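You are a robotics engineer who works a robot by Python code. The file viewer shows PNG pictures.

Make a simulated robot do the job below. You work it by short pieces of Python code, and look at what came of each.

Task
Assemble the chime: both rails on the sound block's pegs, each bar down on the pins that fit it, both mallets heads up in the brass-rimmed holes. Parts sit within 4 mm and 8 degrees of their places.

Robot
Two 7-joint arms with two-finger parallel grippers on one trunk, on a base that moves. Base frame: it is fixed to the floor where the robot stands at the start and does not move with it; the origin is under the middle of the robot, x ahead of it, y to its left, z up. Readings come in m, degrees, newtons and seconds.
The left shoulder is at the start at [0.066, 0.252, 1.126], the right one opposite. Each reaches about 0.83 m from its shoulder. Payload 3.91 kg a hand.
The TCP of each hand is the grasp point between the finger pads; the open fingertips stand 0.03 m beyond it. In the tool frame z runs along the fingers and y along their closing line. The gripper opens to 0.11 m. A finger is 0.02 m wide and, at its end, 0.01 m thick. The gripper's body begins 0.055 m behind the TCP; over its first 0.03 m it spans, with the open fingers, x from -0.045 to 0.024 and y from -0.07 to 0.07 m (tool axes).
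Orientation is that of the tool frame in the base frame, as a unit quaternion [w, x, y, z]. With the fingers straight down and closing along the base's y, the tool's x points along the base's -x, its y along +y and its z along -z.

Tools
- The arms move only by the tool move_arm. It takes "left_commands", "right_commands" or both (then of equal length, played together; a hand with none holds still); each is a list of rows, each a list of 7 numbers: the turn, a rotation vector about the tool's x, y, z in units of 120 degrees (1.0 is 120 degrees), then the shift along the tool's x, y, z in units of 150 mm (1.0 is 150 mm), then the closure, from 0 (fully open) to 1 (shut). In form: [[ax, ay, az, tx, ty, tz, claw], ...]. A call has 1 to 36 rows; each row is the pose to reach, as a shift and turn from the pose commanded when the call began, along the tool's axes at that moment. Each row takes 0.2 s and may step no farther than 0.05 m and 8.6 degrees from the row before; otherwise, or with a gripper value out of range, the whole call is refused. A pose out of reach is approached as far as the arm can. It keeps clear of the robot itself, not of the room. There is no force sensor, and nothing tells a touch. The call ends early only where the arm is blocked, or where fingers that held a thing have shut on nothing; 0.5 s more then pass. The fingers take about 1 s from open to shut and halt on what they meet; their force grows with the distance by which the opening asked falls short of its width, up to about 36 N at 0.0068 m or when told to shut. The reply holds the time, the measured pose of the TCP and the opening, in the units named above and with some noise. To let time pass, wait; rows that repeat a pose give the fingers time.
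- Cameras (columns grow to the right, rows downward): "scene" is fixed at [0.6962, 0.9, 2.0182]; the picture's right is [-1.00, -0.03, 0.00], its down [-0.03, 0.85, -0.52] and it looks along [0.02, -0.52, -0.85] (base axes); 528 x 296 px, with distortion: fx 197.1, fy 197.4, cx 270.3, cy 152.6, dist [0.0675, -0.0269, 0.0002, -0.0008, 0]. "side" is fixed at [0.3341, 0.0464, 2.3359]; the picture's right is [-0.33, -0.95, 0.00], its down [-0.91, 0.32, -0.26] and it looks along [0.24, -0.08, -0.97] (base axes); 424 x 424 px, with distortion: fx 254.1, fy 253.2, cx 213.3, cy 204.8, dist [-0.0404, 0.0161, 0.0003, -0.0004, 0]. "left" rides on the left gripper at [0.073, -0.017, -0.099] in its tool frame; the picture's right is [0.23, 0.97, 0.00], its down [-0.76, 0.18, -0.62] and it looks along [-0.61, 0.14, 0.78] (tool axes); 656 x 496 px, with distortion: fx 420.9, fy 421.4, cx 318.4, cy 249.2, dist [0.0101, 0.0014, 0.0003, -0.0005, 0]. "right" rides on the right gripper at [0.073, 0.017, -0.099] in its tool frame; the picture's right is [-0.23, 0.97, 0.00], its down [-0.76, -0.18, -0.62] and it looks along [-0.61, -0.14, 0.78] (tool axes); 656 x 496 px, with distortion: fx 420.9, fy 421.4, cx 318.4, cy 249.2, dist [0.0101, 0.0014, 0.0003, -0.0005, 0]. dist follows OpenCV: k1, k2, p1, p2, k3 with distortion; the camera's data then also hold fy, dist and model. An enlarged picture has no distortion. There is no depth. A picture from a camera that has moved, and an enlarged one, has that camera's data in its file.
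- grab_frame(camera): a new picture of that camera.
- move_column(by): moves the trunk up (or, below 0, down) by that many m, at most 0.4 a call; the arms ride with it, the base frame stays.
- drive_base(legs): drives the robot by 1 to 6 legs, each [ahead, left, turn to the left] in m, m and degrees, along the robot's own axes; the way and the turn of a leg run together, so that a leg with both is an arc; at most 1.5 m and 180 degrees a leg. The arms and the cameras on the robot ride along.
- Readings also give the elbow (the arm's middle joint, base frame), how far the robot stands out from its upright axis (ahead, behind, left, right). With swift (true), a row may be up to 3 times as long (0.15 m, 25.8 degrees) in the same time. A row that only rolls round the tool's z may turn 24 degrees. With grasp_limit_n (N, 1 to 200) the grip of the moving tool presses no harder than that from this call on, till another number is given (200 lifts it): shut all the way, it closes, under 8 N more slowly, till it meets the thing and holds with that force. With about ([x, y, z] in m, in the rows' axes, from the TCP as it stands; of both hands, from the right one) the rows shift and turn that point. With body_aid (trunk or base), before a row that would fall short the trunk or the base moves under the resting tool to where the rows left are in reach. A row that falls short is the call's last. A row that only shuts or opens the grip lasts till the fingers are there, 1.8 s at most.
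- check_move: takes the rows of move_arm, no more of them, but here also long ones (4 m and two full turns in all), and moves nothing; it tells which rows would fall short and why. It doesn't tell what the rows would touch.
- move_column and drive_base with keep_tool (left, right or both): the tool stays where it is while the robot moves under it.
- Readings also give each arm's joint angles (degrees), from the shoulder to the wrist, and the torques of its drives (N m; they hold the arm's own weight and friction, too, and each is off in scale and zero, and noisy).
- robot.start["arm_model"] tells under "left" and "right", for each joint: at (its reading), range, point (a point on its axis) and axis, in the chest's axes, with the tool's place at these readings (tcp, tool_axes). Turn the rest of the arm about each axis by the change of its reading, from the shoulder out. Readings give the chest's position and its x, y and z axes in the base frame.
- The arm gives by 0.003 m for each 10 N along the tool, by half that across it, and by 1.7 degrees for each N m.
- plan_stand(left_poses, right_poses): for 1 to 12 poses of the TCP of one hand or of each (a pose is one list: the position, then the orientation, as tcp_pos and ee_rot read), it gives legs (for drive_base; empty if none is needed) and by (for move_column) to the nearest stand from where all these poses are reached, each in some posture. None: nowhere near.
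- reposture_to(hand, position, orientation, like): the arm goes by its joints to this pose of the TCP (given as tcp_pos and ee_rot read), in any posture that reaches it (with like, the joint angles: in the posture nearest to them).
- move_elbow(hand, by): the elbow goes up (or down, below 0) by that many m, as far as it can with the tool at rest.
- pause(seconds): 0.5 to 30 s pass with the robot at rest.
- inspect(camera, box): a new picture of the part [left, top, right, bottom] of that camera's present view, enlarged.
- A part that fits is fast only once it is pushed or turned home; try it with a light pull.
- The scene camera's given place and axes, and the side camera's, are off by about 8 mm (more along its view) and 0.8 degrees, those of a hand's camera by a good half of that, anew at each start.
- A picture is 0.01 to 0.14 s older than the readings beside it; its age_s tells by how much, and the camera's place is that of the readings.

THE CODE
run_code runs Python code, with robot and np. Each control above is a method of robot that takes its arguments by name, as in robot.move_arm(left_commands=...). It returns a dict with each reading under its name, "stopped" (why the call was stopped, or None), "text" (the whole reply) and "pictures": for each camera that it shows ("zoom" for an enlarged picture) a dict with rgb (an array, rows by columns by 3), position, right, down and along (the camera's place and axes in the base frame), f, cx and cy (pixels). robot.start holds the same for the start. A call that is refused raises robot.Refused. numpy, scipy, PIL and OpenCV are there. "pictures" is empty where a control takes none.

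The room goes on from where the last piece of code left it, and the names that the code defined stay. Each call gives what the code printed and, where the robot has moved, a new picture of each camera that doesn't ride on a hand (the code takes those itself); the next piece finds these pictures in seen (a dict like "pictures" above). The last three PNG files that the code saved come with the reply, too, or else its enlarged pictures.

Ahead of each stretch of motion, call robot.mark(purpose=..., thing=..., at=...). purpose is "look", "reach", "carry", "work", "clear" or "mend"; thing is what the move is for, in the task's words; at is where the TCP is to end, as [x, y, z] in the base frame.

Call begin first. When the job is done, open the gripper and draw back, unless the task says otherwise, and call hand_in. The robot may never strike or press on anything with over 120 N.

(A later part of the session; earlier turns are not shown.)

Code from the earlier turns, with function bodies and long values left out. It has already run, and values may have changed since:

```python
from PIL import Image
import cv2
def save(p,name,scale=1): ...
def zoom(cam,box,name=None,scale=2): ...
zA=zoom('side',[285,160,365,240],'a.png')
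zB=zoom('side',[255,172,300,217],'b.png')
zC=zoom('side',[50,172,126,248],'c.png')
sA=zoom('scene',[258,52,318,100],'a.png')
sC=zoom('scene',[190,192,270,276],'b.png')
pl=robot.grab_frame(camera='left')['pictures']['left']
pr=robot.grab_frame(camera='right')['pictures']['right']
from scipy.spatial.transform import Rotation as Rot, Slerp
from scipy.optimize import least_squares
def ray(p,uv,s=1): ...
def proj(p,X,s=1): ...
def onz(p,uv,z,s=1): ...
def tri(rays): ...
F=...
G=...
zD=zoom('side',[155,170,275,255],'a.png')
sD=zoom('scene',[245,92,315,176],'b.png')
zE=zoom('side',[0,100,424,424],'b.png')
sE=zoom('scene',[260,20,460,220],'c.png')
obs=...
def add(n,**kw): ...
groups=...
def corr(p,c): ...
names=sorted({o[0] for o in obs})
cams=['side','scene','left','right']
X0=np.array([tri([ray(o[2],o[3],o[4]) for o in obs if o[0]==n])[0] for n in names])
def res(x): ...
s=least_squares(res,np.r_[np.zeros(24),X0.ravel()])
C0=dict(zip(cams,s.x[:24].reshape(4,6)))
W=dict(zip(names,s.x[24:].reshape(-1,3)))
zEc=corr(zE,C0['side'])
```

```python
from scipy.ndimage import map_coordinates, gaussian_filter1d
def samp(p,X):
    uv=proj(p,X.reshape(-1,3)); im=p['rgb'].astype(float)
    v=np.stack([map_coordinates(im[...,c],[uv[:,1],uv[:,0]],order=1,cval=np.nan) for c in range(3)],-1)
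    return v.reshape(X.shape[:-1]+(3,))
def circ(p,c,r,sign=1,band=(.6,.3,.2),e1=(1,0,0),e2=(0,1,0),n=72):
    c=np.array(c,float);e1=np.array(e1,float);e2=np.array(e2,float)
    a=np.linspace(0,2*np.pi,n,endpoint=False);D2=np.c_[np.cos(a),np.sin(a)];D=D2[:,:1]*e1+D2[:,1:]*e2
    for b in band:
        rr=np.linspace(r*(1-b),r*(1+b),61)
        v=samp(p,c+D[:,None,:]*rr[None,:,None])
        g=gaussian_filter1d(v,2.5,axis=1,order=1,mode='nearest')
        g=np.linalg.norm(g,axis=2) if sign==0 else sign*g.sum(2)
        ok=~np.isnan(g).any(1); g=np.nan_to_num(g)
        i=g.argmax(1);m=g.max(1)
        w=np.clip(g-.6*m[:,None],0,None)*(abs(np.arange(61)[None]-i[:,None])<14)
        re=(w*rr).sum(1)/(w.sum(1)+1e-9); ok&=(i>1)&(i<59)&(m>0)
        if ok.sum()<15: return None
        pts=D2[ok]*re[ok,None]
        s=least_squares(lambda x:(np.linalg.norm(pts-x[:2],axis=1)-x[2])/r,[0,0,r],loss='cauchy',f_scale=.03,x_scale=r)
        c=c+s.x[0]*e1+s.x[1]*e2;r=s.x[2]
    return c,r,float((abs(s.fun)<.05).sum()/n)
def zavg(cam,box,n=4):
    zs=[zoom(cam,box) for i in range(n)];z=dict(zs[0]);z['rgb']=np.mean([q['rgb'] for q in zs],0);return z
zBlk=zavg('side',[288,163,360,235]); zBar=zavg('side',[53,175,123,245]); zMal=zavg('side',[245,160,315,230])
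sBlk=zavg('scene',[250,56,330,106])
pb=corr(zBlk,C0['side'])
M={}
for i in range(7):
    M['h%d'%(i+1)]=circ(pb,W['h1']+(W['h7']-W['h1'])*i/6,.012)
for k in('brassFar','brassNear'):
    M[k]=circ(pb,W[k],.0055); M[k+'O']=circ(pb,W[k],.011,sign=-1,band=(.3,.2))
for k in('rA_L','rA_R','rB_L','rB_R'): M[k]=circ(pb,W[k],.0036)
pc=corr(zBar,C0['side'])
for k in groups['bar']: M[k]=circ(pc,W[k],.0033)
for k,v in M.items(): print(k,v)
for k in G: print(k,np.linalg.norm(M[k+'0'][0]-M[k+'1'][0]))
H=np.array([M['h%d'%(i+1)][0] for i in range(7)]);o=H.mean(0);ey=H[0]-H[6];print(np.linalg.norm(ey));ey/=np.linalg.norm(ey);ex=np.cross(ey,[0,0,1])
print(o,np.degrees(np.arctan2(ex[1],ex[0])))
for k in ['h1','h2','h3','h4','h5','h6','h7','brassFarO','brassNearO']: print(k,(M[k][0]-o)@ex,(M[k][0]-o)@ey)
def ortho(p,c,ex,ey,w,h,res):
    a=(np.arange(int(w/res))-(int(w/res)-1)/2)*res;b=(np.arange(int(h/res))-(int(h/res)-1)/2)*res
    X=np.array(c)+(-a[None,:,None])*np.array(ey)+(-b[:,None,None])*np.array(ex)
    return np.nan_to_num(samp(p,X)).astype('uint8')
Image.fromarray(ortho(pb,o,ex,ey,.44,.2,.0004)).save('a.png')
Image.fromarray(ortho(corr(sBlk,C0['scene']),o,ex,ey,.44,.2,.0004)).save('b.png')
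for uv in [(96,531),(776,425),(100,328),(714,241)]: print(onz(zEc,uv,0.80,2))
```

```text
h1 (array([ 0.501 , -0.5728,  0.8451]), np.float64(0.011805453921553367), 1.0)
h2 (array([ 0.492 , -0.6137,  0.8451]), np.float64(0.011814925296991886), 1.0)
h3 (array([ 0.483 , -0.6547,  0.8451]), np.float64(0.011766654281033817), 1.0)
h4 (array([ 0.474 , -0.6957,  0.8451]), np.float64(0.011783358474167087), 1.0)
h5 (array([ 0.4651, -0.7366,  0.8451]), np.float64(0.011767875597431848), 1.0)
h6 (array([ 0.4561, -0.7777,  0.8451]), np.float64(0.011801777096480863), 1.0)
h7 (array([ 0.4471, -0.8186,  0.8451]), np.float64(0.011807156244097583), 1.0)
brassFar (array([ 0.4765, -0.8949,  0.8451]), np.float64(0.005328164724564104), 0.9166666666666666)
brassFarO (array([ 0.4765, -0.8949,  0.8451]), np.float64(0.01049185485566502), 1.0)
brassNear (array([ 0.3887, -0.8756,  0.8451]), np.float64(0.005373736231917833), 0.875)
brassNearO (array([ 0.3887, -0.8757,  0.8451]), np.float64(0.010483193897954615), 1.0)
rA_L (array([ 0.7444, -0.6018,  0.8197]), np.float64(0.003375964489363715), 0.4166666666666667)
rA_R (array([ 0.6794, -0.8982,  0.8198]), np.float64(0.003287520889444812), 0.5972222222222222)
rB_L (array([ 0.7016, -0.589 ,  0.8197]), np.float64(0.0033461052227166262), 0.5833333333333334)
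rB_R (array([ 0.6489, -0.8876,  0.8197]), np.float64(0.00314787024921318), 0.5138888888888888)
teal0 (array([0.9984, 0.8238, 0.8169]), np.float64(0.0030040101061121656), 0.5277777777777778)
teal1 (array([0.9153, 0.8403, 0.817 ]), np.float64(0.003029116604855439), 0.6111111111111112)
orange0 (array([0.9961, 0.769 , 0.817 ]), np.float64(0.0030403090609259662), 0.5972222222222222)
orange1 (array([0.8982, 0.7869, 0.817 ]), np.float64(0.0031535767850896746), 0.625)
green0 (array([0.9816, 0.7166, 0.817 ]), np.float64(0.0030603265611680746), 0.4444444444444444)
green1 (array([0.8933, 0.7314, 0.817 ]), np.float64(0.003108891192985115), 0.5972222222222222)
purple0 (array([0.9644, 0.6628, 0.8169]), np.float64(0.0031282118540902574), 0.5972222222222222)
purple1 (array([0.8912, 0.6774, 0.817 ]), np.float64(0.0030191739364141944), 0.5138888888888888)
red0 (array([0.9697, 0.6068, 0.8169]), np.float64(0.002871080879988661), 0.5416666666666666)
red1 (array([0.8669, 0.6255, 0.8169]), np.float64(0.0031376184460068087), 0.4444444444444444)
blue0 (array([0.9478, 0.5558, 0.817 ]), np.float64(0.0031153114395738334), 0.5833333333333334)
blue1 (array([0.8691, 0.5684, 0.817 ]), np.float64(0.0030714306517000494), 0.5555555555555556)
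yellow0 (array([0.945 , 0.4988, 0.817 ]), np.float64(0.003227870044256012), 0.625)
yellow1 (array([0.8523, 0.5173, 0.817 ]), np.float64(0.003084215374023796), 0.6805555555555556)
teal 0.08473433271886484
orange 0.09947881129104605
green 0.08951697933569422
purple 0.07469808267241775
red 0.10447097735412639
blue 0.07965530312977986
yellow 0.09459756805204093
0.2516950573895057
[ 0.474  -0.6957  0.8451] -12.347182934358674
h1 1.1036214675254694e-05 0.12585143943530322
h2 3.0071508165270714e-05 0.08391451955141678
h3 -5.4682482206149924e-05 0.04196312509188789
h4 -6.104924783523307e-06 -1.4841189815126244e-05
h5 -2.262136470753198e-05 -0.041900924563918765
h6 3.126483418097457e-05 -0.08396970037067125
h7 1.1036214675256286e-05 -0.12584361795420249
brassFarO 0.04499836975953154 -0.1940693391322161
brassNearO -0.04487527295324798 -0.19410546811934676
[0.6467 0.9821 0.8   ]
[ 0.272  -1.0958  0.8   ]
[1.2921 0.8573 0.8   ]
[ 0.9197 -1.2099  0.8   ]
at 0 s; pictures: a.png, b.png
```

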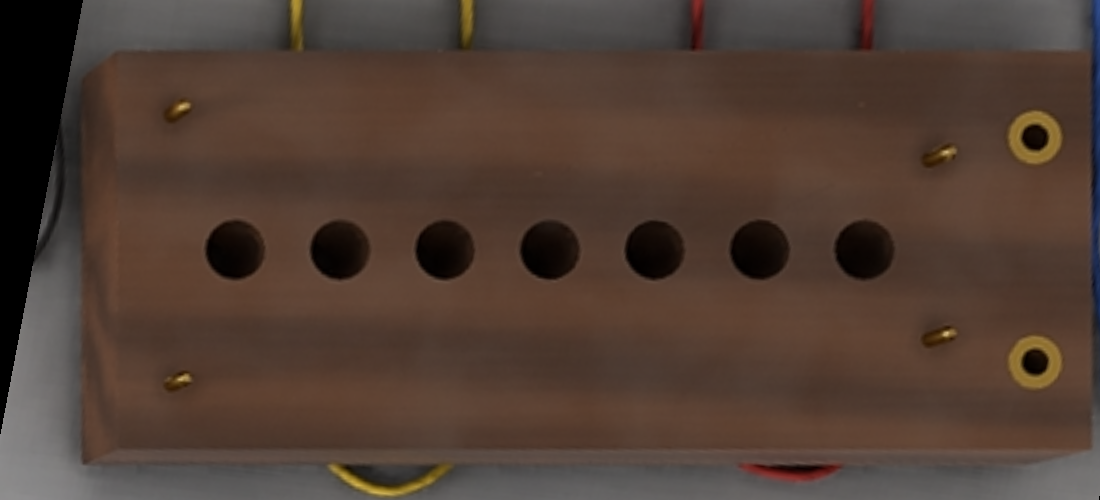

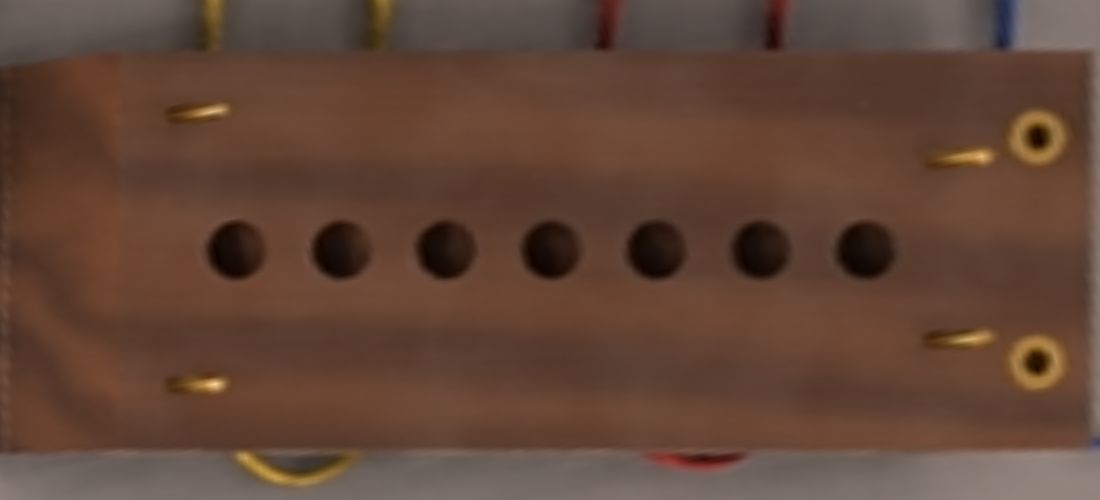

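```python
th=np.radians(-10.2);U=np.array([np.cos(th),np.sin(th),0]);V=np.array([-np.sin(th),np.cos(th),0])
def uv_(X): return np.array([X@U,X@V,X[2]])
sEc=corr(sE,C0['scene'])
for n,uv,z in [('toe',(441,510),0.02),('toe2',(433,453),0.02),('shelf',(420,100),0),('dresser',(640,130),0),('knee',(465,475),.45),('knee',(465,475),.25)]: print(n,uv_(onz(sEc,uv,z,2)))
print('tablefoot',uv_(onz(corr(zA,C0['side']),(428,740),0.0,2)),uv_(onz(corr(pr,C0['right']),(100,50),0.02,2)),uv_(onz(corr(pl,C0['left']),(1245,287),0.02,2)))
def Rdown(yaw): return Rot.from_euler('z',yaw,degrees=True)*Rot.from_quat([0,1,0,0])
def wxyz(R): q=R.as_quat();return [q[3],q[0],q[1],q[2]]
def pose(p,R): return [float(x) for x in list(p)+wxyz(R)]
print(robot.plan_stand(right_poses=[pose([.712,-.75,.835],Rdown(78)),pose([.43,-.686,.88],Rdown(81)),pose([.43,-.686,.98],Rdown(81))]))
print(robot.plan_stand(right_poses=[pose([.5,-.57,.89],Rdown(-12)),pose([.447,-.818,.89],Rdown(-12))],left_poses=[pose([.5,-.57,.89],Rdown(-12)),pose([.465,-.736,.89],Rdown(-12))]))
print(robot.plan_stand(right_poses=[pose([.92,.616,.835],Rdown(-10))],left_poses=[pose([.957,.832,.835],Rdown(-10))]))
print(robot.start['text'])
```

```text
toe [0.0749 0.1139 0.02  ]
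toe2 [ 0.1165 -0.1076  0.02  ]
shelf [ 0.3301 -2.4446  0.    ]
dresser [-0.908  -2.4196  0.    ]
knee [0.1094 0.1848 0.45  ]
knee [0.0566 0.0795 0.25  ]
tablefoot [ 0.4956 -0.9784  0.    ] [ 0.4887 -0.9637  0.02  ] [0.4949 1.0115 0.02  ]
{'stopped': None, 'text': 'legs: [[0.3, -0.15, 0.0]]\nby: 0.0', 'legs': [[0.3, -0.15, 0.0]], 'by': 0.0, 'pictures': {}}
{'stopped': None, 'text': 'legs: [[0.15, -0.525, 0.0], [0.0, 0.0, -15.0]]\nby: 0.0', 'legs': [[0.15, -0.525, 0.0], [0.0, 0.0, -15.0]], 'by': 0.0, 'pictures': {}}
{'stopped': None, 'text': 'legs: [[0.45, 0.6, 0.0]]\nby: 0.0', 'legs': [[0.45, 0.6, 0.0]], 'by': 0.0, 'pictures': {}}
time: 0.0
left_tcp_pos: [0.4282, -0.0632, 1.0889]
left_ee_rot: [0.0, 0.0, 1.0, 0.0]
left_finger_gap: 0.1101
left_joint angles: [125.9, 0.9, -72.6, 87.8, 97.9, -107.6, 89.4]
left_joint torques: [22.5, 4.91, 5.09, 0.46, 0.02, 0.26, -0.37]
left_elbow: [0.3957, 0.2279, 1.1814]
right_tcp_pos: [0.3152, -0.3441, 1.1092]
right_ee_rot: [0.0, 0.001, 1.0, 0.0]
right_finger_gap: 0.1101
right_joint angles: [31.5, 115.0, 21.6, 131.9, 125.2, -90.6, 46.2]
right_joint torques: [5.73, 9.45, 6.22, -4.18, -0.11, -0.13, 0.11]
right_elbow: [0.084, -0.5481, 1.2787]
trunk travel left (down, up): [-0.39, 0.124]
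robot x, y, heading: [0.0, -0.0002, 0.0]
stands out: [0.481, 0.295, 0.314, 0.629]
chest position: [0.048, 0.0001, 1.1357]
chest axes: [[0.8852, 0.0, -0.4652], [0.0, 1.0, 0.0], [0.4652, 0.0, 0.8852]]
at 0 s; pictures: scene, side
```

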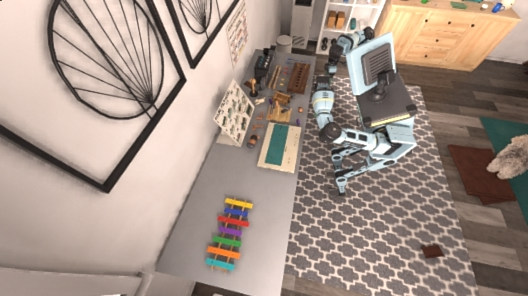

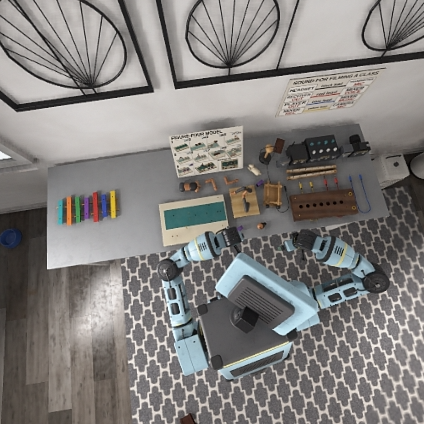

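```python
zF=zoom('side',[255,115,345,190],'a.png')
sF=zoom('scene',[240,42,300,102],'b.png')
```

```text
at 0 s; pictures: a.png, b.png
```

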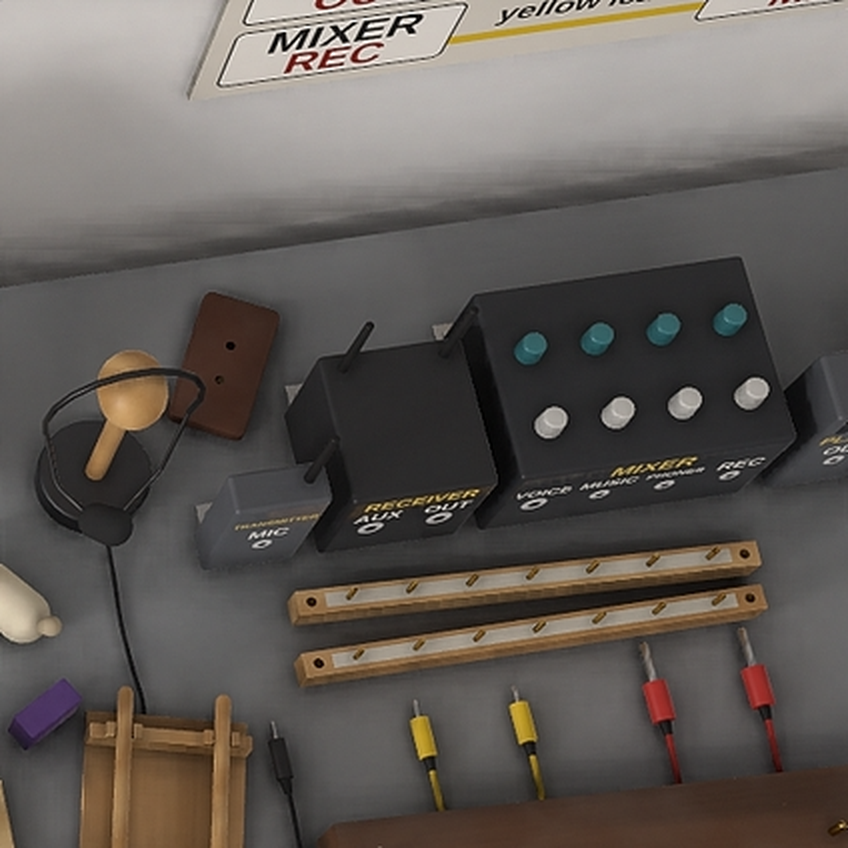

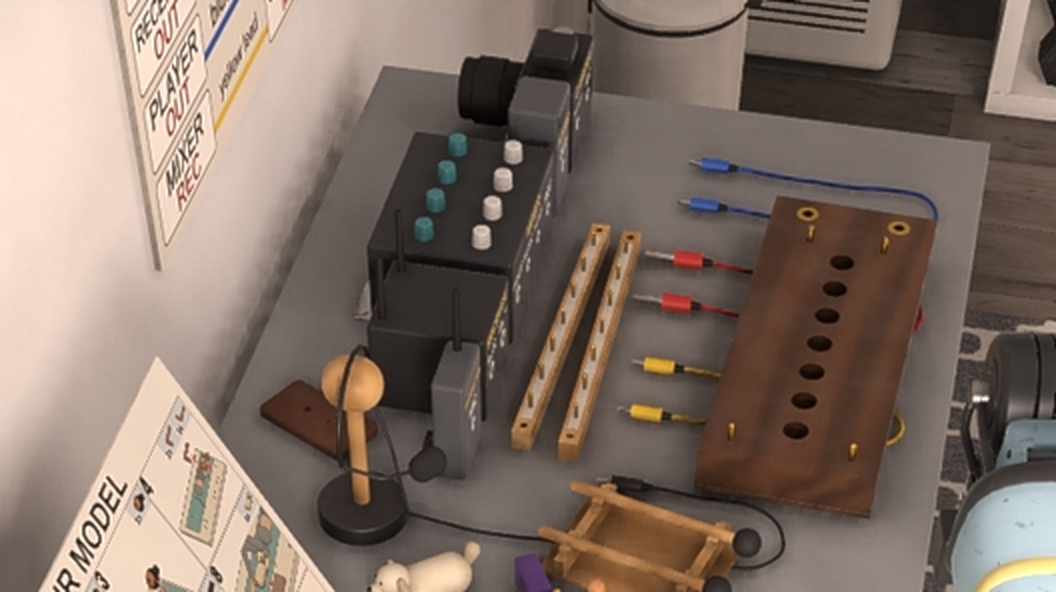

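```python
zFc=corr(zF,C0['side']);sFc=corr(sF,C0['scene'])
for n,a,b in [('mixFL',(522,478),(509,268)),('mixFR',(796,438),(552,148)),('mixBL',(474,295),(369,250)),('knob',(553,418),(482,230)),('recFR',(496,484),(507,278)),('ant',(337,438),(456,291)),('ball',(132,389),(352,384)),('mixFLbot',(483,530),(511,343)),('recFLbot',(322,551),(484,418)),('trbot',(204,569),(466,478))]:
    X,e=tri([ray(zFc,a,2),ray(sFc,b,2)]);print(n,uv_(X),np.round(e,4))
for k in groups['rail']: print(k,uv_(M[k][0]))
AM=robot.start['arm_model']
def fk(h,q):
    m=AM[h];R=np.eye(3);t=np.zeros(3);pts=[]
    for i in range(7):
        a=np.array(m['axis'][i]);a=a/np.linalg.norm(a);p=np.array(m['point'][i]);pts.append(R@p+t)
        Ri=Rot.from_rotvec(a*np.radians(q[i]-m['at'][i])).as_matrix()
        t=t+R@(p-Ri@p);R=R@Ri
    return R@np.array(m['tcp'])+t,R@np.array(m['tool_axes']).T,np.array(pts)
CA=np.array(robot.start['chest axes']).T;CP=np.array(robot.start['chest position'])
def ik(h,p,R,q0=None,ca=CA,cp=CP):
    m=AM[h];q0=np.array(m['at'] if q0 is None else q0,float);lo,hi=np.array(m['range']).T
    pc=ca.T@(np.array(p)-cp);Rc=ca.T@R.as_matrix()
    def f(q):
        a,b,_=fk(h,q);return np.r_[(a-pc)*1000,Rot.from_matrix(b@Rc.T).as_rotvec()*300,((q-(lo+hi)/2)/((hi-lo)/2))**4]
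    s=least_squares(f,np.clip(q0,lo+1,hi-1),bounds=(lo,hi),max_nfev=150)
    return np.round(s.x),round(float(np.linalg.norm(s.fun[:6])),2),(ca@fk(h,s.x)[2][3]+cp).round(3)
for h in('left','right'): a,b,_=fk(h,AM[h]['at']);print(CA@a+CP,(CA@b).round(2).tolist())
for su in(.15,.2,.25):
    print('u',su)
    print(' railA',ik('right',[.833-su,0,.835],Rdown(88)))
    print(' railA -.1',ik('right',[.833-su,-.1,.835],Rdown(88)))
    print(' near',ik('right',[.545-su,0,.88],Rdown(91)))
    print(' near hi',ik('right',[.545-su,0,.98],Rdown(91)))
    print(' bar',ik('right',[.59-su,.126,.9],Rdown(0)))
    print(' bar',ik('right',[.59-su,-.126,.9],Rdown(0)))
    print(' rack',ik('right',[.795-su,-.11,.84],Rdown(0)))
```

```text
mixFL [ 0.8822 -0.5958  0.8829] [0.0005 0.0005]
mixFR [ 0.8799 -0.7806  0.889 ] [0.0006 0.0006]
mixBL [ 1.0173 -0.5969  0.8817] [0.0011 0.0011]
knob [ 0.9124 -0.6164  0.9039] [0.0002 0.0002]
recFR [ 0.8795 -0.5761  0.8861] [0.0007 0.0007]
ant [ 0.8971 -0.4503  0.9573] [0.0004 0.0004]
ball [ 0.9591 -0.3343  0.9395] [0. 0.]
mixFLbot [ 0.8809 -0.5993  0.7997] [0.001 0.001]
recFLbot [ 0.8812 -0.4828  0.8031] [0.0007 0.0007]
trbot [ 0.8795 -0.398   0.8041] [0.0002 0.0002]
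rA_L [ 0.8392 -0.4605  0.8197]
rA_R [ 0.8277 -0.7637  0.8198]
rB_L [ 0.7948 -0.4555  0.8197]
rB_R [ 0.7958 -0.7587  0.8197]
[ 0.4272 -0.0626  1.0897] [[-1.0, -0.0, -0.0], [-0.0, 1.0, 0.0], [0.0, 0.0, -1.0]]
[ 0.3141 -0.3443  1.1092] [[-1.0, -0.0, 0.0], [0.0, 1.0, -0.0], [-0.0, -0.0, -1.0]]
u 0.15
 railA (array([-66., 147.,  82.,  90.,  85., -62., -30.]), 186.8, array([ 0.36 , -0.408,  1.103]))
 railA -.1 (array([-66., 147.,  81.,  82.,  87., -67., -38.]), 123.63, array([ 0.36 , -0.408,  1.103]))
 near (array([-66., 147.,  84., 123.,  82., -77.,  -0.]), 86.87, array([ 0.36 , -0.408,  1.104]))
 near hi (array([-55., 147.,  90., 123.,  96., -81.,  -0.]), 85.42, array([ 0.359, -0.408,  1.164]))
 bar (array([-66., 147.,  87., 120.,  83., -68.,  88.]), 197.05, array([ 0.36 , -0.408,  1.106]))
 bar (array([-51., 147.,  70., 115.,  93., -74.,  79.]), 0.01, array([ 0.356, -0.41 ,  1.175]))
 rack (array([-66., 147.,  81.,  85.,  87., -70.,  52.]), 94.05, array([ 0.36 , -0.408,  1.103]))
u 0.2
 railA (array([-66., 147.,  81.,  94.,  84., -64., -26.]), 161.6, array([ 0.36 , -0.408,  1.103]))
 railA -.1 (array([-66., 147.,  81.,  87.,  87., -69., -34.]), 94.3, array([ 0.36 , -0.408,  1.102]))
 near (array([-66., 147.,  83., 130.,  81., -77.,   7.]), 85.85, array([ 0.36 , -0.408,  1.104]))
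 near hi (array([-54., 147.,  90., 130.,  98., -80.,   6.]), 84.22, array([ 0.358, -0.408,  1.17 ]))
 bar (array([-66., 147.,  87., 125.,  82., -69.,  93.]), 192.67, array([ 0.36 , -0.408,  1.106]))
 bar (array([-49., 145.,  69., 125.,  91., -73.,  88.]), 0.01, array([ 0.35 , -0.418,  1.181]))
 rack (array([-66., 147.,  81.,  90.,  86., -72.,  58.]), 66.44, array([ 0.36 , -0.408,  1.102]))
u 0.25
 railA (array([-66., 147.,  81.,  99.,  84., -66., -21.]), 139.51, array([ 0.36 , -0.408,  1.102]))
 railA -.1 (array([-66., 147.,  80.,  92.,  86., -71., -28.]), 68.0, array([ 0.36 , -0.408,  1.102]))
 near (array([-66., 147.,  82., 137.,  80., -77.,  14.]), 90.0, array([ 0.36 , -0.408,  1.103]))
 near hi (array([-52., 147.,  90., 137.,  99., -79.,  13.]), 88.08, array([ 0.357, -0.408,  1.178]))
 bar (array([-66., 147.,  86., 130.,  82., -69.,  98.]), 192.3, array([ 0.36 , -0.408,  1.105]))
 bar (array([-49., 145.,  69., 134.,  88., -73.,  98.]), 0.01, array([ 0.349, -0.42 ,  1.182]))
 rack (array([-66., 147.,  80.,  96.,  85., -74.,  64.]), 42.38, array([ 0.36 , -0.408,  1.102]))
at 0 s; pictures: none, as the robot has not moved
```

```python
def Rq(q): return Rot.from_quat([q[1],q[2],q[3],q[0]])
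S=dict(robot.start)
cmd={h:[np.array(S[h+'_tcp_pos']),Rq(S[h+'_ee_rot']),0.0] for h in('left','right')}
def row(h,p,R,c):
    p0,R0,_=cmd[h]
    return [float(x) for x in np.r_[np.degrees((R0.inv()*R).as_rotvec())/120,R0.inv().apply(np.array(p)-p0)/.15,c]]
def chk(h,poses):
    return robot.check_move(**{h+'_commands':[row(h,p,R,cmd[h][2]) for p,R in poses]})['text']
for su in (.2,.25):
  for h,yw in(('right',90),('left',-90),('left',90)):
    print(su,h,yw,chk(h,[([.6-su,0,1.05],Rdown(yw/2)),([.833-su,0,.95],Rdown(yw)),([.833-su,0,.835],Rdown(yw)),([.833-su,0,.95],Rdown(yw)),([.545-su,0,.95],Rdown(yw)),([.545-su,0,.88],Rdown(yw))]))
  print(su,'Rbar',chk('right',[([.795-su,-.2,.95],Rdown(0)),([.795-su,-.2,.84],Rdown(0)),([.59-su,-.2,1.0],Rdown(0)),([.59-su,-.2,.9],Rdown(0))]))
  for p,yw in(([.833-su,0,.835],-90),([.545-su,0,.88],-90),([.833-su,0,.835],90),([.545-su,0,.88],90),([.59-su,-.126,.9],0),([.59-su,.126,.9],0),([.795-su,.11,.84],0)): print(p,yw,ik('left',p,Rdown(yw)))
```

```text
0.2 right 90 right hand would fall short: row 1, 2, 3, 4, 5, 6 (row 1: the arm would meet the other arm; short by 0.131 m and 16.0 degrees; another posture of the arm reaches the last pose; with body_aid the robot looks for a place from which the rows are in reach)
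0.2 left -90 every row is in reach
0.2 left 90 left hand would fall short: row 6 (row 6: the arm would meet the robot's body; short by 0.012 m and 0.0 degrees; another posture of the arm reaches the last pose; with body_aid the robot looks for a place from which the rows are in reach)
0.2 Rbar right hand would fall short: row 1, 2 (row 1: joint 2 at its end (1 is at the shoulder); short by 0.007 m and 0.0 degrees; another posture of the arm reaches the last pose; with body_aid the robot looks for a place from which the rows are in reach)
[0.633, 0, 0.835] -90 (array([108.,  -7., -90.,  35.,  83., -82., -48.]), 0.01, array([0.387, 0.182, 1.069]))
[0.34500000000000003, 0, 0.88] -90 (array([ 119.,   13., -101.,  118.,   86.,  -80.,   15.]), 0.0, array([0.397, 0.299, 1.128]))
[0.633, 0, 0.835] 90 (array([107.,  -7., -89.,  35.,  82., -83., 132.]), 0.0, array([0.387, 0.182, 1.068]))
[0.34500000000000003, 0, 0.88] 90 (array([  77.,   11.,  -64.,  116.,   57., -115.,  172.]), 41.71, array([0.325, 0.291, 0.919]))
[0.38999999999999996, -0.126, 0.9] 0 (array([119.,  -7., -97.,  89.,  91., -83.,  96.]), 0.0, array([0.392, 0.18 , 1.127]))
[0.38999999999999996, 0.126, 0.9] 0 (array([ 120.,   37., -100.,  125.,   87.,  -82.,   88.]), 0.0, array([0.349, 0.429, 1.134]))
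[0.595, 0.11, 0.84] 0 (array([110.,  19., -95.,  71.,  86., -81.,  53.]), 0.0, array([0.387, 0.332, 1.083]))
0.25 right 90 right hand would fall short: row 1, 2, 3, 4, 5, 6 (row 1: the arm would meet the other arm; short by 0.132 m and 17.0 degrees; another posture of the arm reaches the last pose; with body_aid the robot looks for a place from which the rows are in reach)
0.25 left -90 every row is in reach
0.25 left 90 left hand would fall short: row 5, 6 (row 5: joint 1, 7 at its end (1 is at the shoulder); short by 0.036 m and 0.0 degrees; another posture of the arm reaches the last pose; with body_aid the robot looks for a place from which the rows are in reach)
0.25 Rbar every row is in reach
[0.583, 0, 0.835] -90 (array([109.,   3., -95.,  60.,  85., -81., -32.]), 0.0, array([0.396, 0.24 , 1.074]))
[0.29500000000000004, 0, 0.88] -90 (array([ 119.,   11., -102.,  126.,   84.,  -79.,   26.]), 0.0, array([0.398, 0.285, 1.13 ]))
[0.583, 0, 0.835] 90 (array([108.,   3., -92.,  60.,  83., -83., 148.]), 0.0, array([0.394, 0.241, 1.068]))
[0.29500000000000004, 0, 0.88] 90 (array([  70.,   13.,  -64.,  123.,   53., -115.,  172.]), 67.96, array([0.297, 0.299, 0.89 ]))
[0.33999999999999997, -0.126, 0.9] 0 (array([119.,  -8., -97.,  97.,  90., -83., 105.]), 0.0, array([0.391, 0.176, 1.129]))
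[0.33999999999999997, 0.126, 0.9] 0 (array([ 121.,   38., -101.,  134.,   85.,  -82.,   97.]), 0.0, array([0.348, 0.431, 1.135]))
[0.545, 0.11, 0.84] 0 (array([111.,  25., -97.,  86.,  85., -80.,  62.]), 0.0, array([0.378, 0.364, 1.086]))
at 0 s; pictures: scene, side
```

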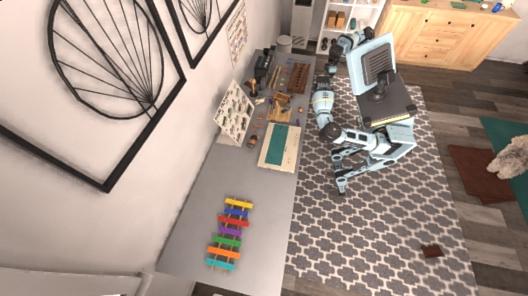

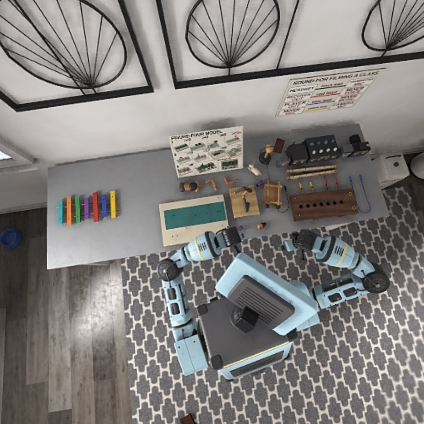

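```python
def upd(r,show=True):
    global S
    S={k:v for k,v in r.items() if k!='pictures'}
    if show: print(r['text'])
tgt=.21*U-.66*V
robot.mark(purpose='reach',thing='rails',at=[float(x) for x in tgt+.428*U-.063*V+[0,0,1.089]])
r=robot.drive_base(legs=[[0.1505,-0.677,-10.2]]);upd(r)
pl1=robot.grab_frame(camera='left')['pictures']['left']; pr1=robot.grab_frame(camera='right')['pictures']['right']
save(pl1,'a.png',2);save(pr1,'b.png',2)
for z in (pl1,pr1): print({k:v for k,v in z.items() if k!='rgb'})
```

```text
time: 6.2
left_tcp_pos: [0.496, -0.8259, 1.0902]
left_ee_rot: [0.001, 0.089, 0.996, 0.0]
left_finger_gap: 0.1101
left_joint angles: [125.9, 0.9, -72.6, 87.7, 97.9, -107.7, 89.4]
left_joint torques: [22.54, 5.02, 5.46, 0.47, 0.01, 0.26, -0.38]
left_elbow: [0.5183, -0.5313, 1.1828]
right_tcp_pos: [0.3351, -1.0819, 1.1078]
right_ee_rot: [0.0, 0.089, 0.996, 0.0]
right_finger_gap: 0.1101
right_joint angles: [31.5, 115.0, 21.6, 131.9, 125.2, -90.6, 46.2]
right_joint torques: [5.52, 10.0, 6.1, -4.1, -0.12, -0.12, 0.08]
right_elbow: [0.0734, -1.2414, 1.2809]
trunk travel left (down, up): [-0.39, 0.124]
robot x, y, heading: [0.0873, -0.6886, -10.5]
stands out: [0.481, 0.295, 0.314, 0.629]
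chest position: [0.1349, -0.6967, 1.135]
chest axes: [[0.8712, -0.1566, -0.4652], [0.1773, 0.9842, 0.0006], [0.4577, -0.083, 0.8852]]
{'position': array([ 0.4221, -0.8309,  1.1873]), 'right': array([-0.0503,  0.9987,  0.0007]), 'down': array([0.7804, 0.0389, 0.624 ]), 'along': array([ 0.6232,  0.032 , -0.7814]), 'f': 420.9, 'cx': 318.4, 'cy': 249.2, 'fy': 421.4, 'dist': array([ 0.0101,  0.0014,  0.0003, -0.0005,  0.    ]), 'model': 'radial', 'age_s': 0.051}
{'position': array([ 0.2655, -1.0522,  1.2077]), 'right': array([0.3974, 0.9177, 0.0008]), 'down': array([ 0.7167, -0.3109,  0.6242]), 'along': array([ 0.5731, -0.2475, -0.7813]), 'f': 420.9, 'cx': 318.4, 'cy': 249.2, 'fy': 421.4, 'dist': array([ 0.0101,  0.0014,  0.0003, -0.0005,  0.    ]), 'model': 'radial', 'age_s': 0.023}
at 6 s; pictures: scene, side, a.png, b.png
```

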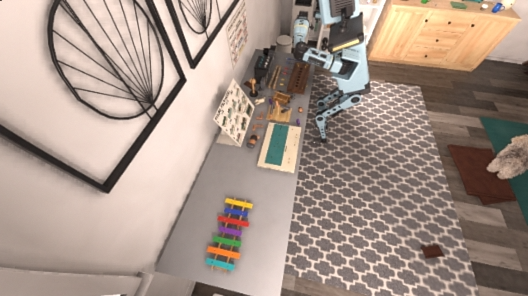

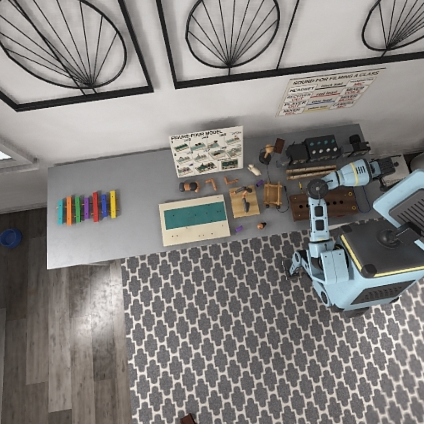

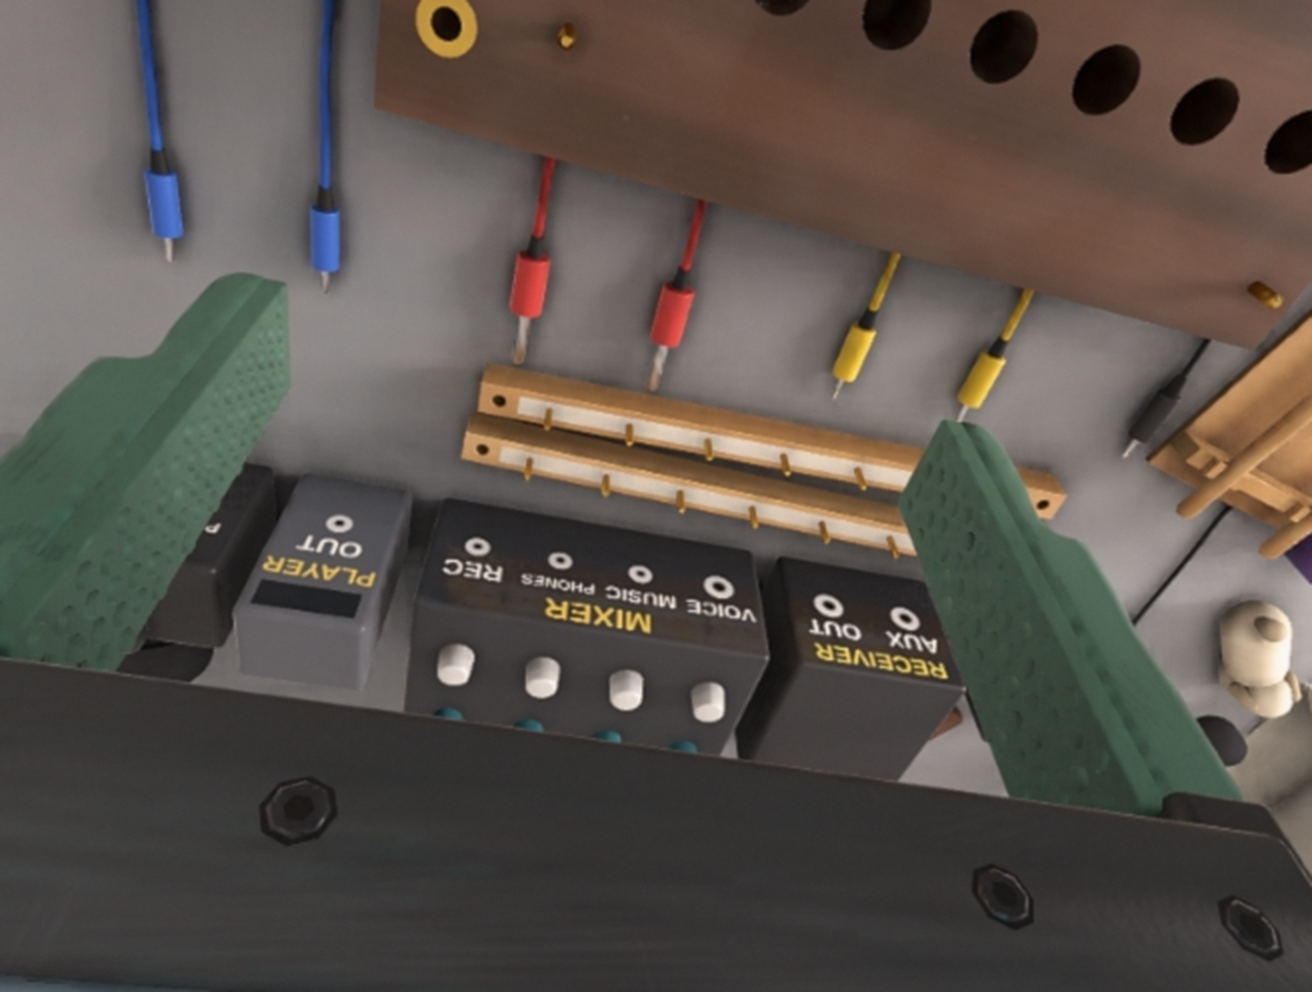

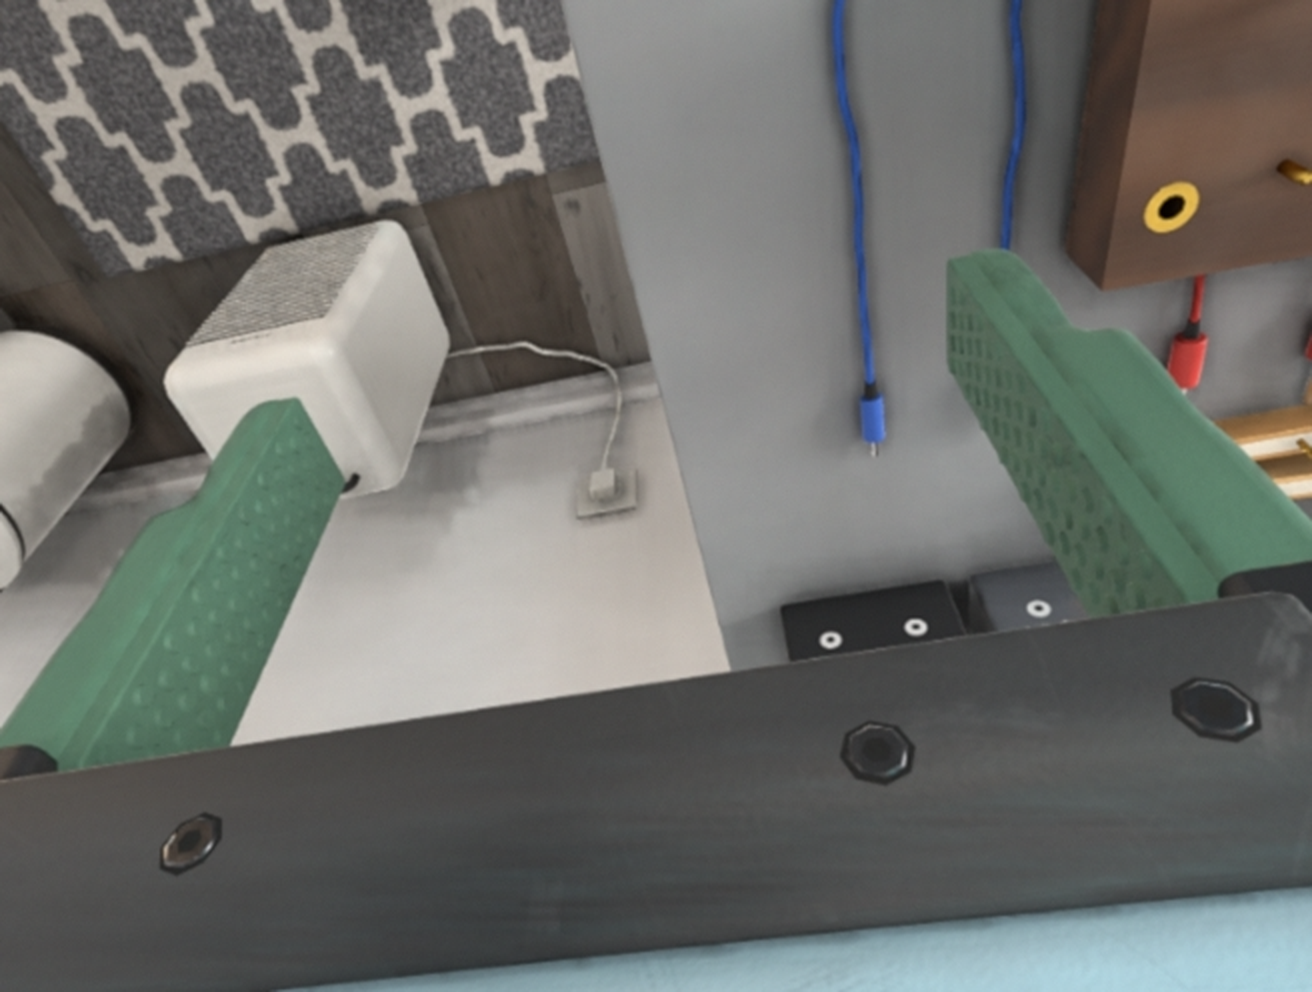

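```python
def tile(ps,name,cols=2):
    ims=[np.asarray(p['rgb'] if isinstance(p,dict) else p).astype('uint8') for p in ps]
    h=max(i.shape[0] for i in ims);w=max(i.shape[1] for i in ims);n=-(-len(ims)//cols)
    T=np.zeros((h*n,w*cols,3),'uint8')
    for k,i in enumerate(ims): T[k//cols*h:k//cols*h+i.shape[0],k%cols*w:k%cols*w+i.shape[1]]=i
    Image.fromarray(T).save(name)
SZ={'left':(656,496),'right':(656,496),'side':(424,424),'scene':(528,296)}
def zat(cam,uv,k=6):
    Wd,Hh=SZ[cam];w,h=Wd/k,Hh/k
    l=int(np.clip(uv[0]-w/2,0,Wd-w-1));t=int(np.clip(uv[1]-h/2,0,Hh-h-1))
    return zoom(cam,[l,t,int(l+w),int(t+h)])
ft=[zat('left',(135,167)),zat('left',(465,232)),zat('right',(155,222)),zat('right',(480,157))]
tile(ft,'a.png')
dz=[zat('left',(255,30)),zat('left',(620,140)),zat('left',(275,212)),zat('right',(620,95))]
tile(dz,'b.png')
```

```text
at 6 s; pictures: a.png, b.png
```

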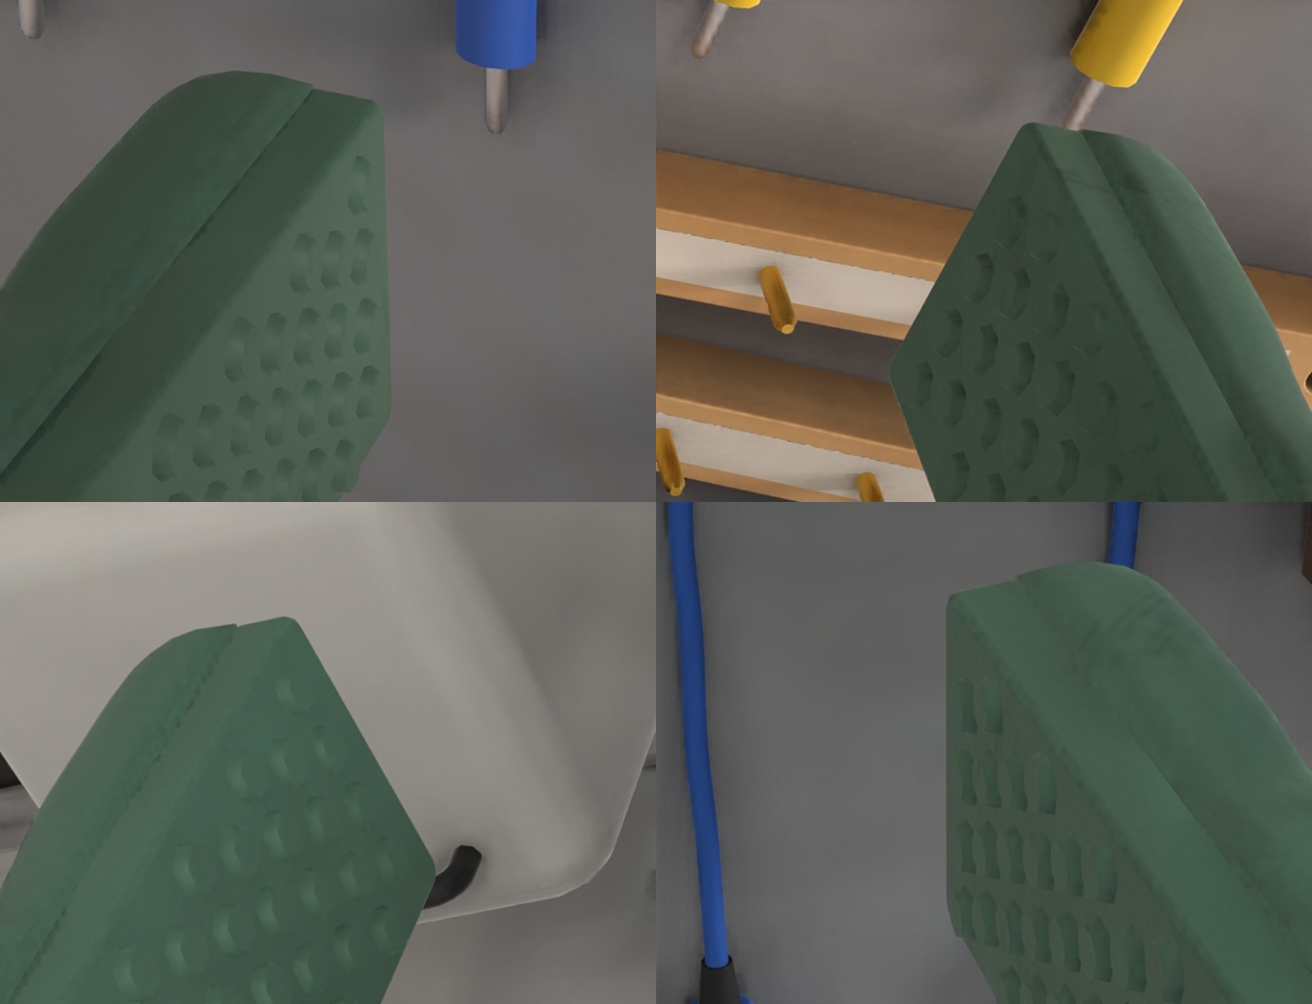

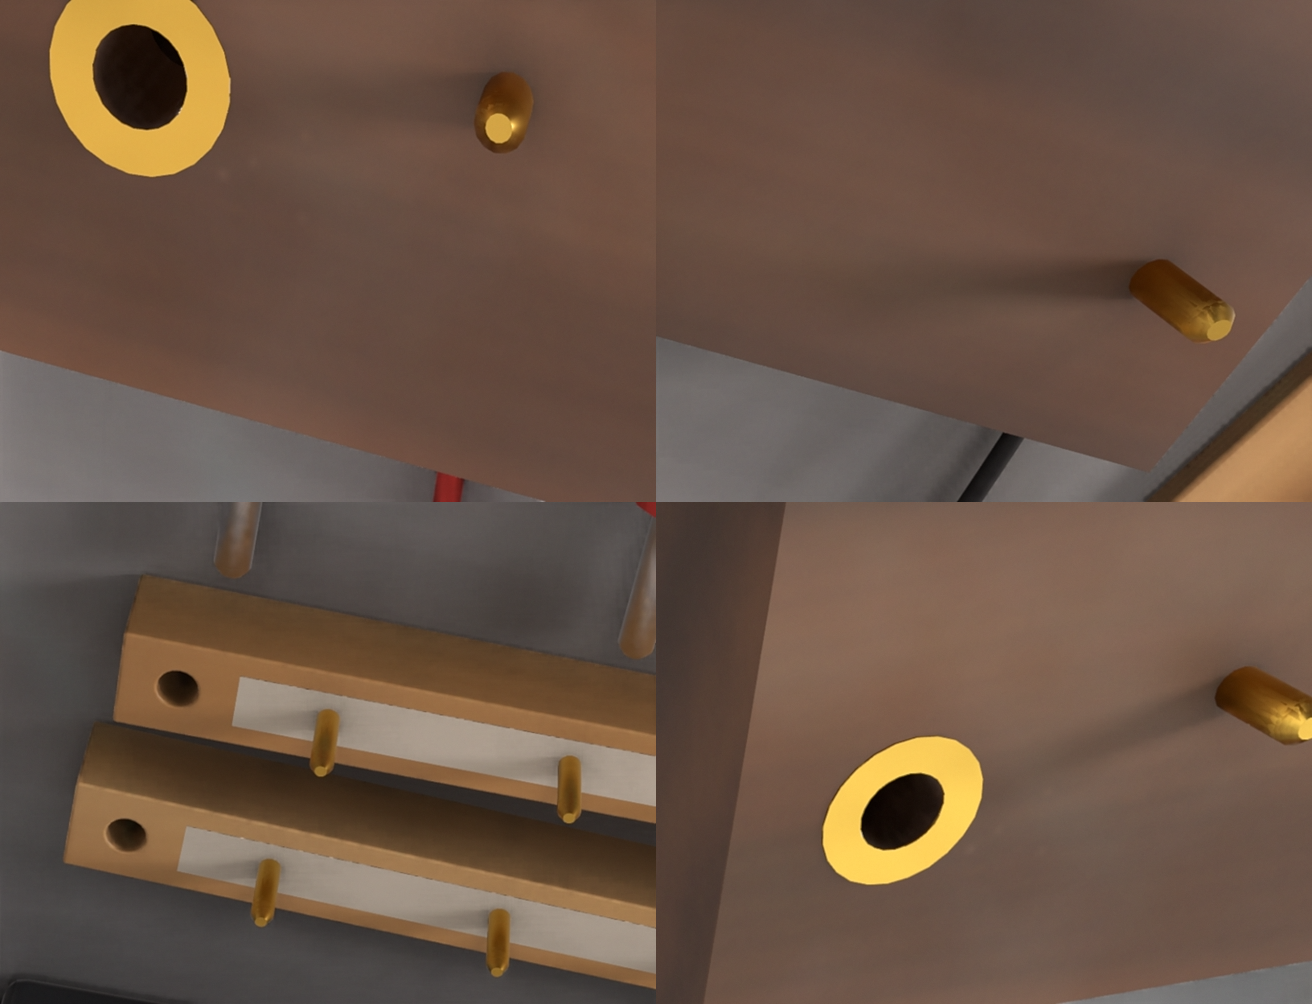

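```python
import time
def mosaic(cam):
    p=robot.grab_frame(camera=cam)['pictures'][cam]
    k=3;q={x:p[x] for x in('position','right','down','along')};q.update(f=420.9*k,cx=984.,cy=744.,cam=cam)
    acc=np.zeros((1230,1968,3));wt=np.zeros((1230,1968,1))+1e-9
    yy,xx=np.mgrid[0:496,0:656];w0=np.minimum(np.minimum(xx,655-xx),np.minimum(yy,495-yy)).astype('float32')
    for t in(0,125,250):
        for l in(0,150,300,448):
            z=zoom(cam,[l,t,l+208,t+157]);s=q['f']/z['f']
            A=np.array([[s,0,q['cx']-s*z['cx']],[0,s,q['cy']-s*z['cy']]])
            w=cv2.warpAffine(w0,A,(1968,1230))[...,None]
            acc+=cv2.warpAffine(z['rgb'].astype('float32'),A,(1968,1230),borderMode=cv2.BORDER_REPLICATE)*w;wt+=w
    q['rgb']=(acc/wt).astype('uint8');return q
t0=time.time();m1=mosaic('left');m1r=mosaic('right');print(time.time()-t0)
def camR(p):
    A=np.array([p['right'],p['down'],p['along']],float).T;u,s,vt=np.linalg.svd(A);return u@vt
def nrm(p,uv,s=1):
    o,d=ray(p,uv,s);c=camR(p).T@d;return c[:2]/c[2]
# nominal mounts (camera in tool)
for h,ps,ss in(('left',(pl,pl1),(robot.start,S)),('right',(pr,pr1),(robot.start,S))):
    for p,s_ in zip(ps,ss):
        R=Rq(s_[h+'_ee_rot']);print(h,R.inv().apply(p['position']-s_[h+'_tcp_pos']),(R.as_matrix().T@camR(p)).T.round(4).tolist())
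mc=corr(m1,C0['left'])
for k in['h2','h3','h4','brassFarO','rA_R','rB_R','rB_L']:
    print(k,proj(mc,M[k][0]))
save(m1,'a.png',2/3)
```

```text
18.568742752075195
left [ 0.0749 -0.0175 -0.0988] [[0.2273, 0.9738, -0.0012], [-0.7627, 0.1772, -0.622], [-0.6055, 0.1423, 0.783]]
left [ 0.0716 -0.018  -0.0972] [[0.2266, 0.974, -0.001], [-0.7624, 0.1768, -0.6225], [-0.6061, 0.1418, 0.7826]]
right [ 0.0751  0.0164 -0.098 ] [[-0.226, 0.9741, -0.0013], [-0.7611, -0.1774, -0.6239], [-0.608, -0.14, 0.7815]]
right [ 0.0738  0.0169 -0.0999] [[-0.2284, 0.9736, -0.0008], [-0.7605, -0.1789, -0.6242], [-0.6079, -0.142, 0.7812]]
h2 [[1833.549   151.9067]]
h3 [[1687.9874  103.5967]]
h4 [[1535.458    53.6707]]
brassFarO [[704.943   18.5886]]
rA_R [[758.8521 659.4205]]
rB_R [[784.6827 586.3242]]
rB_L [[1598.1104  742.6829]]
at 6 s; pictures: a.png
```

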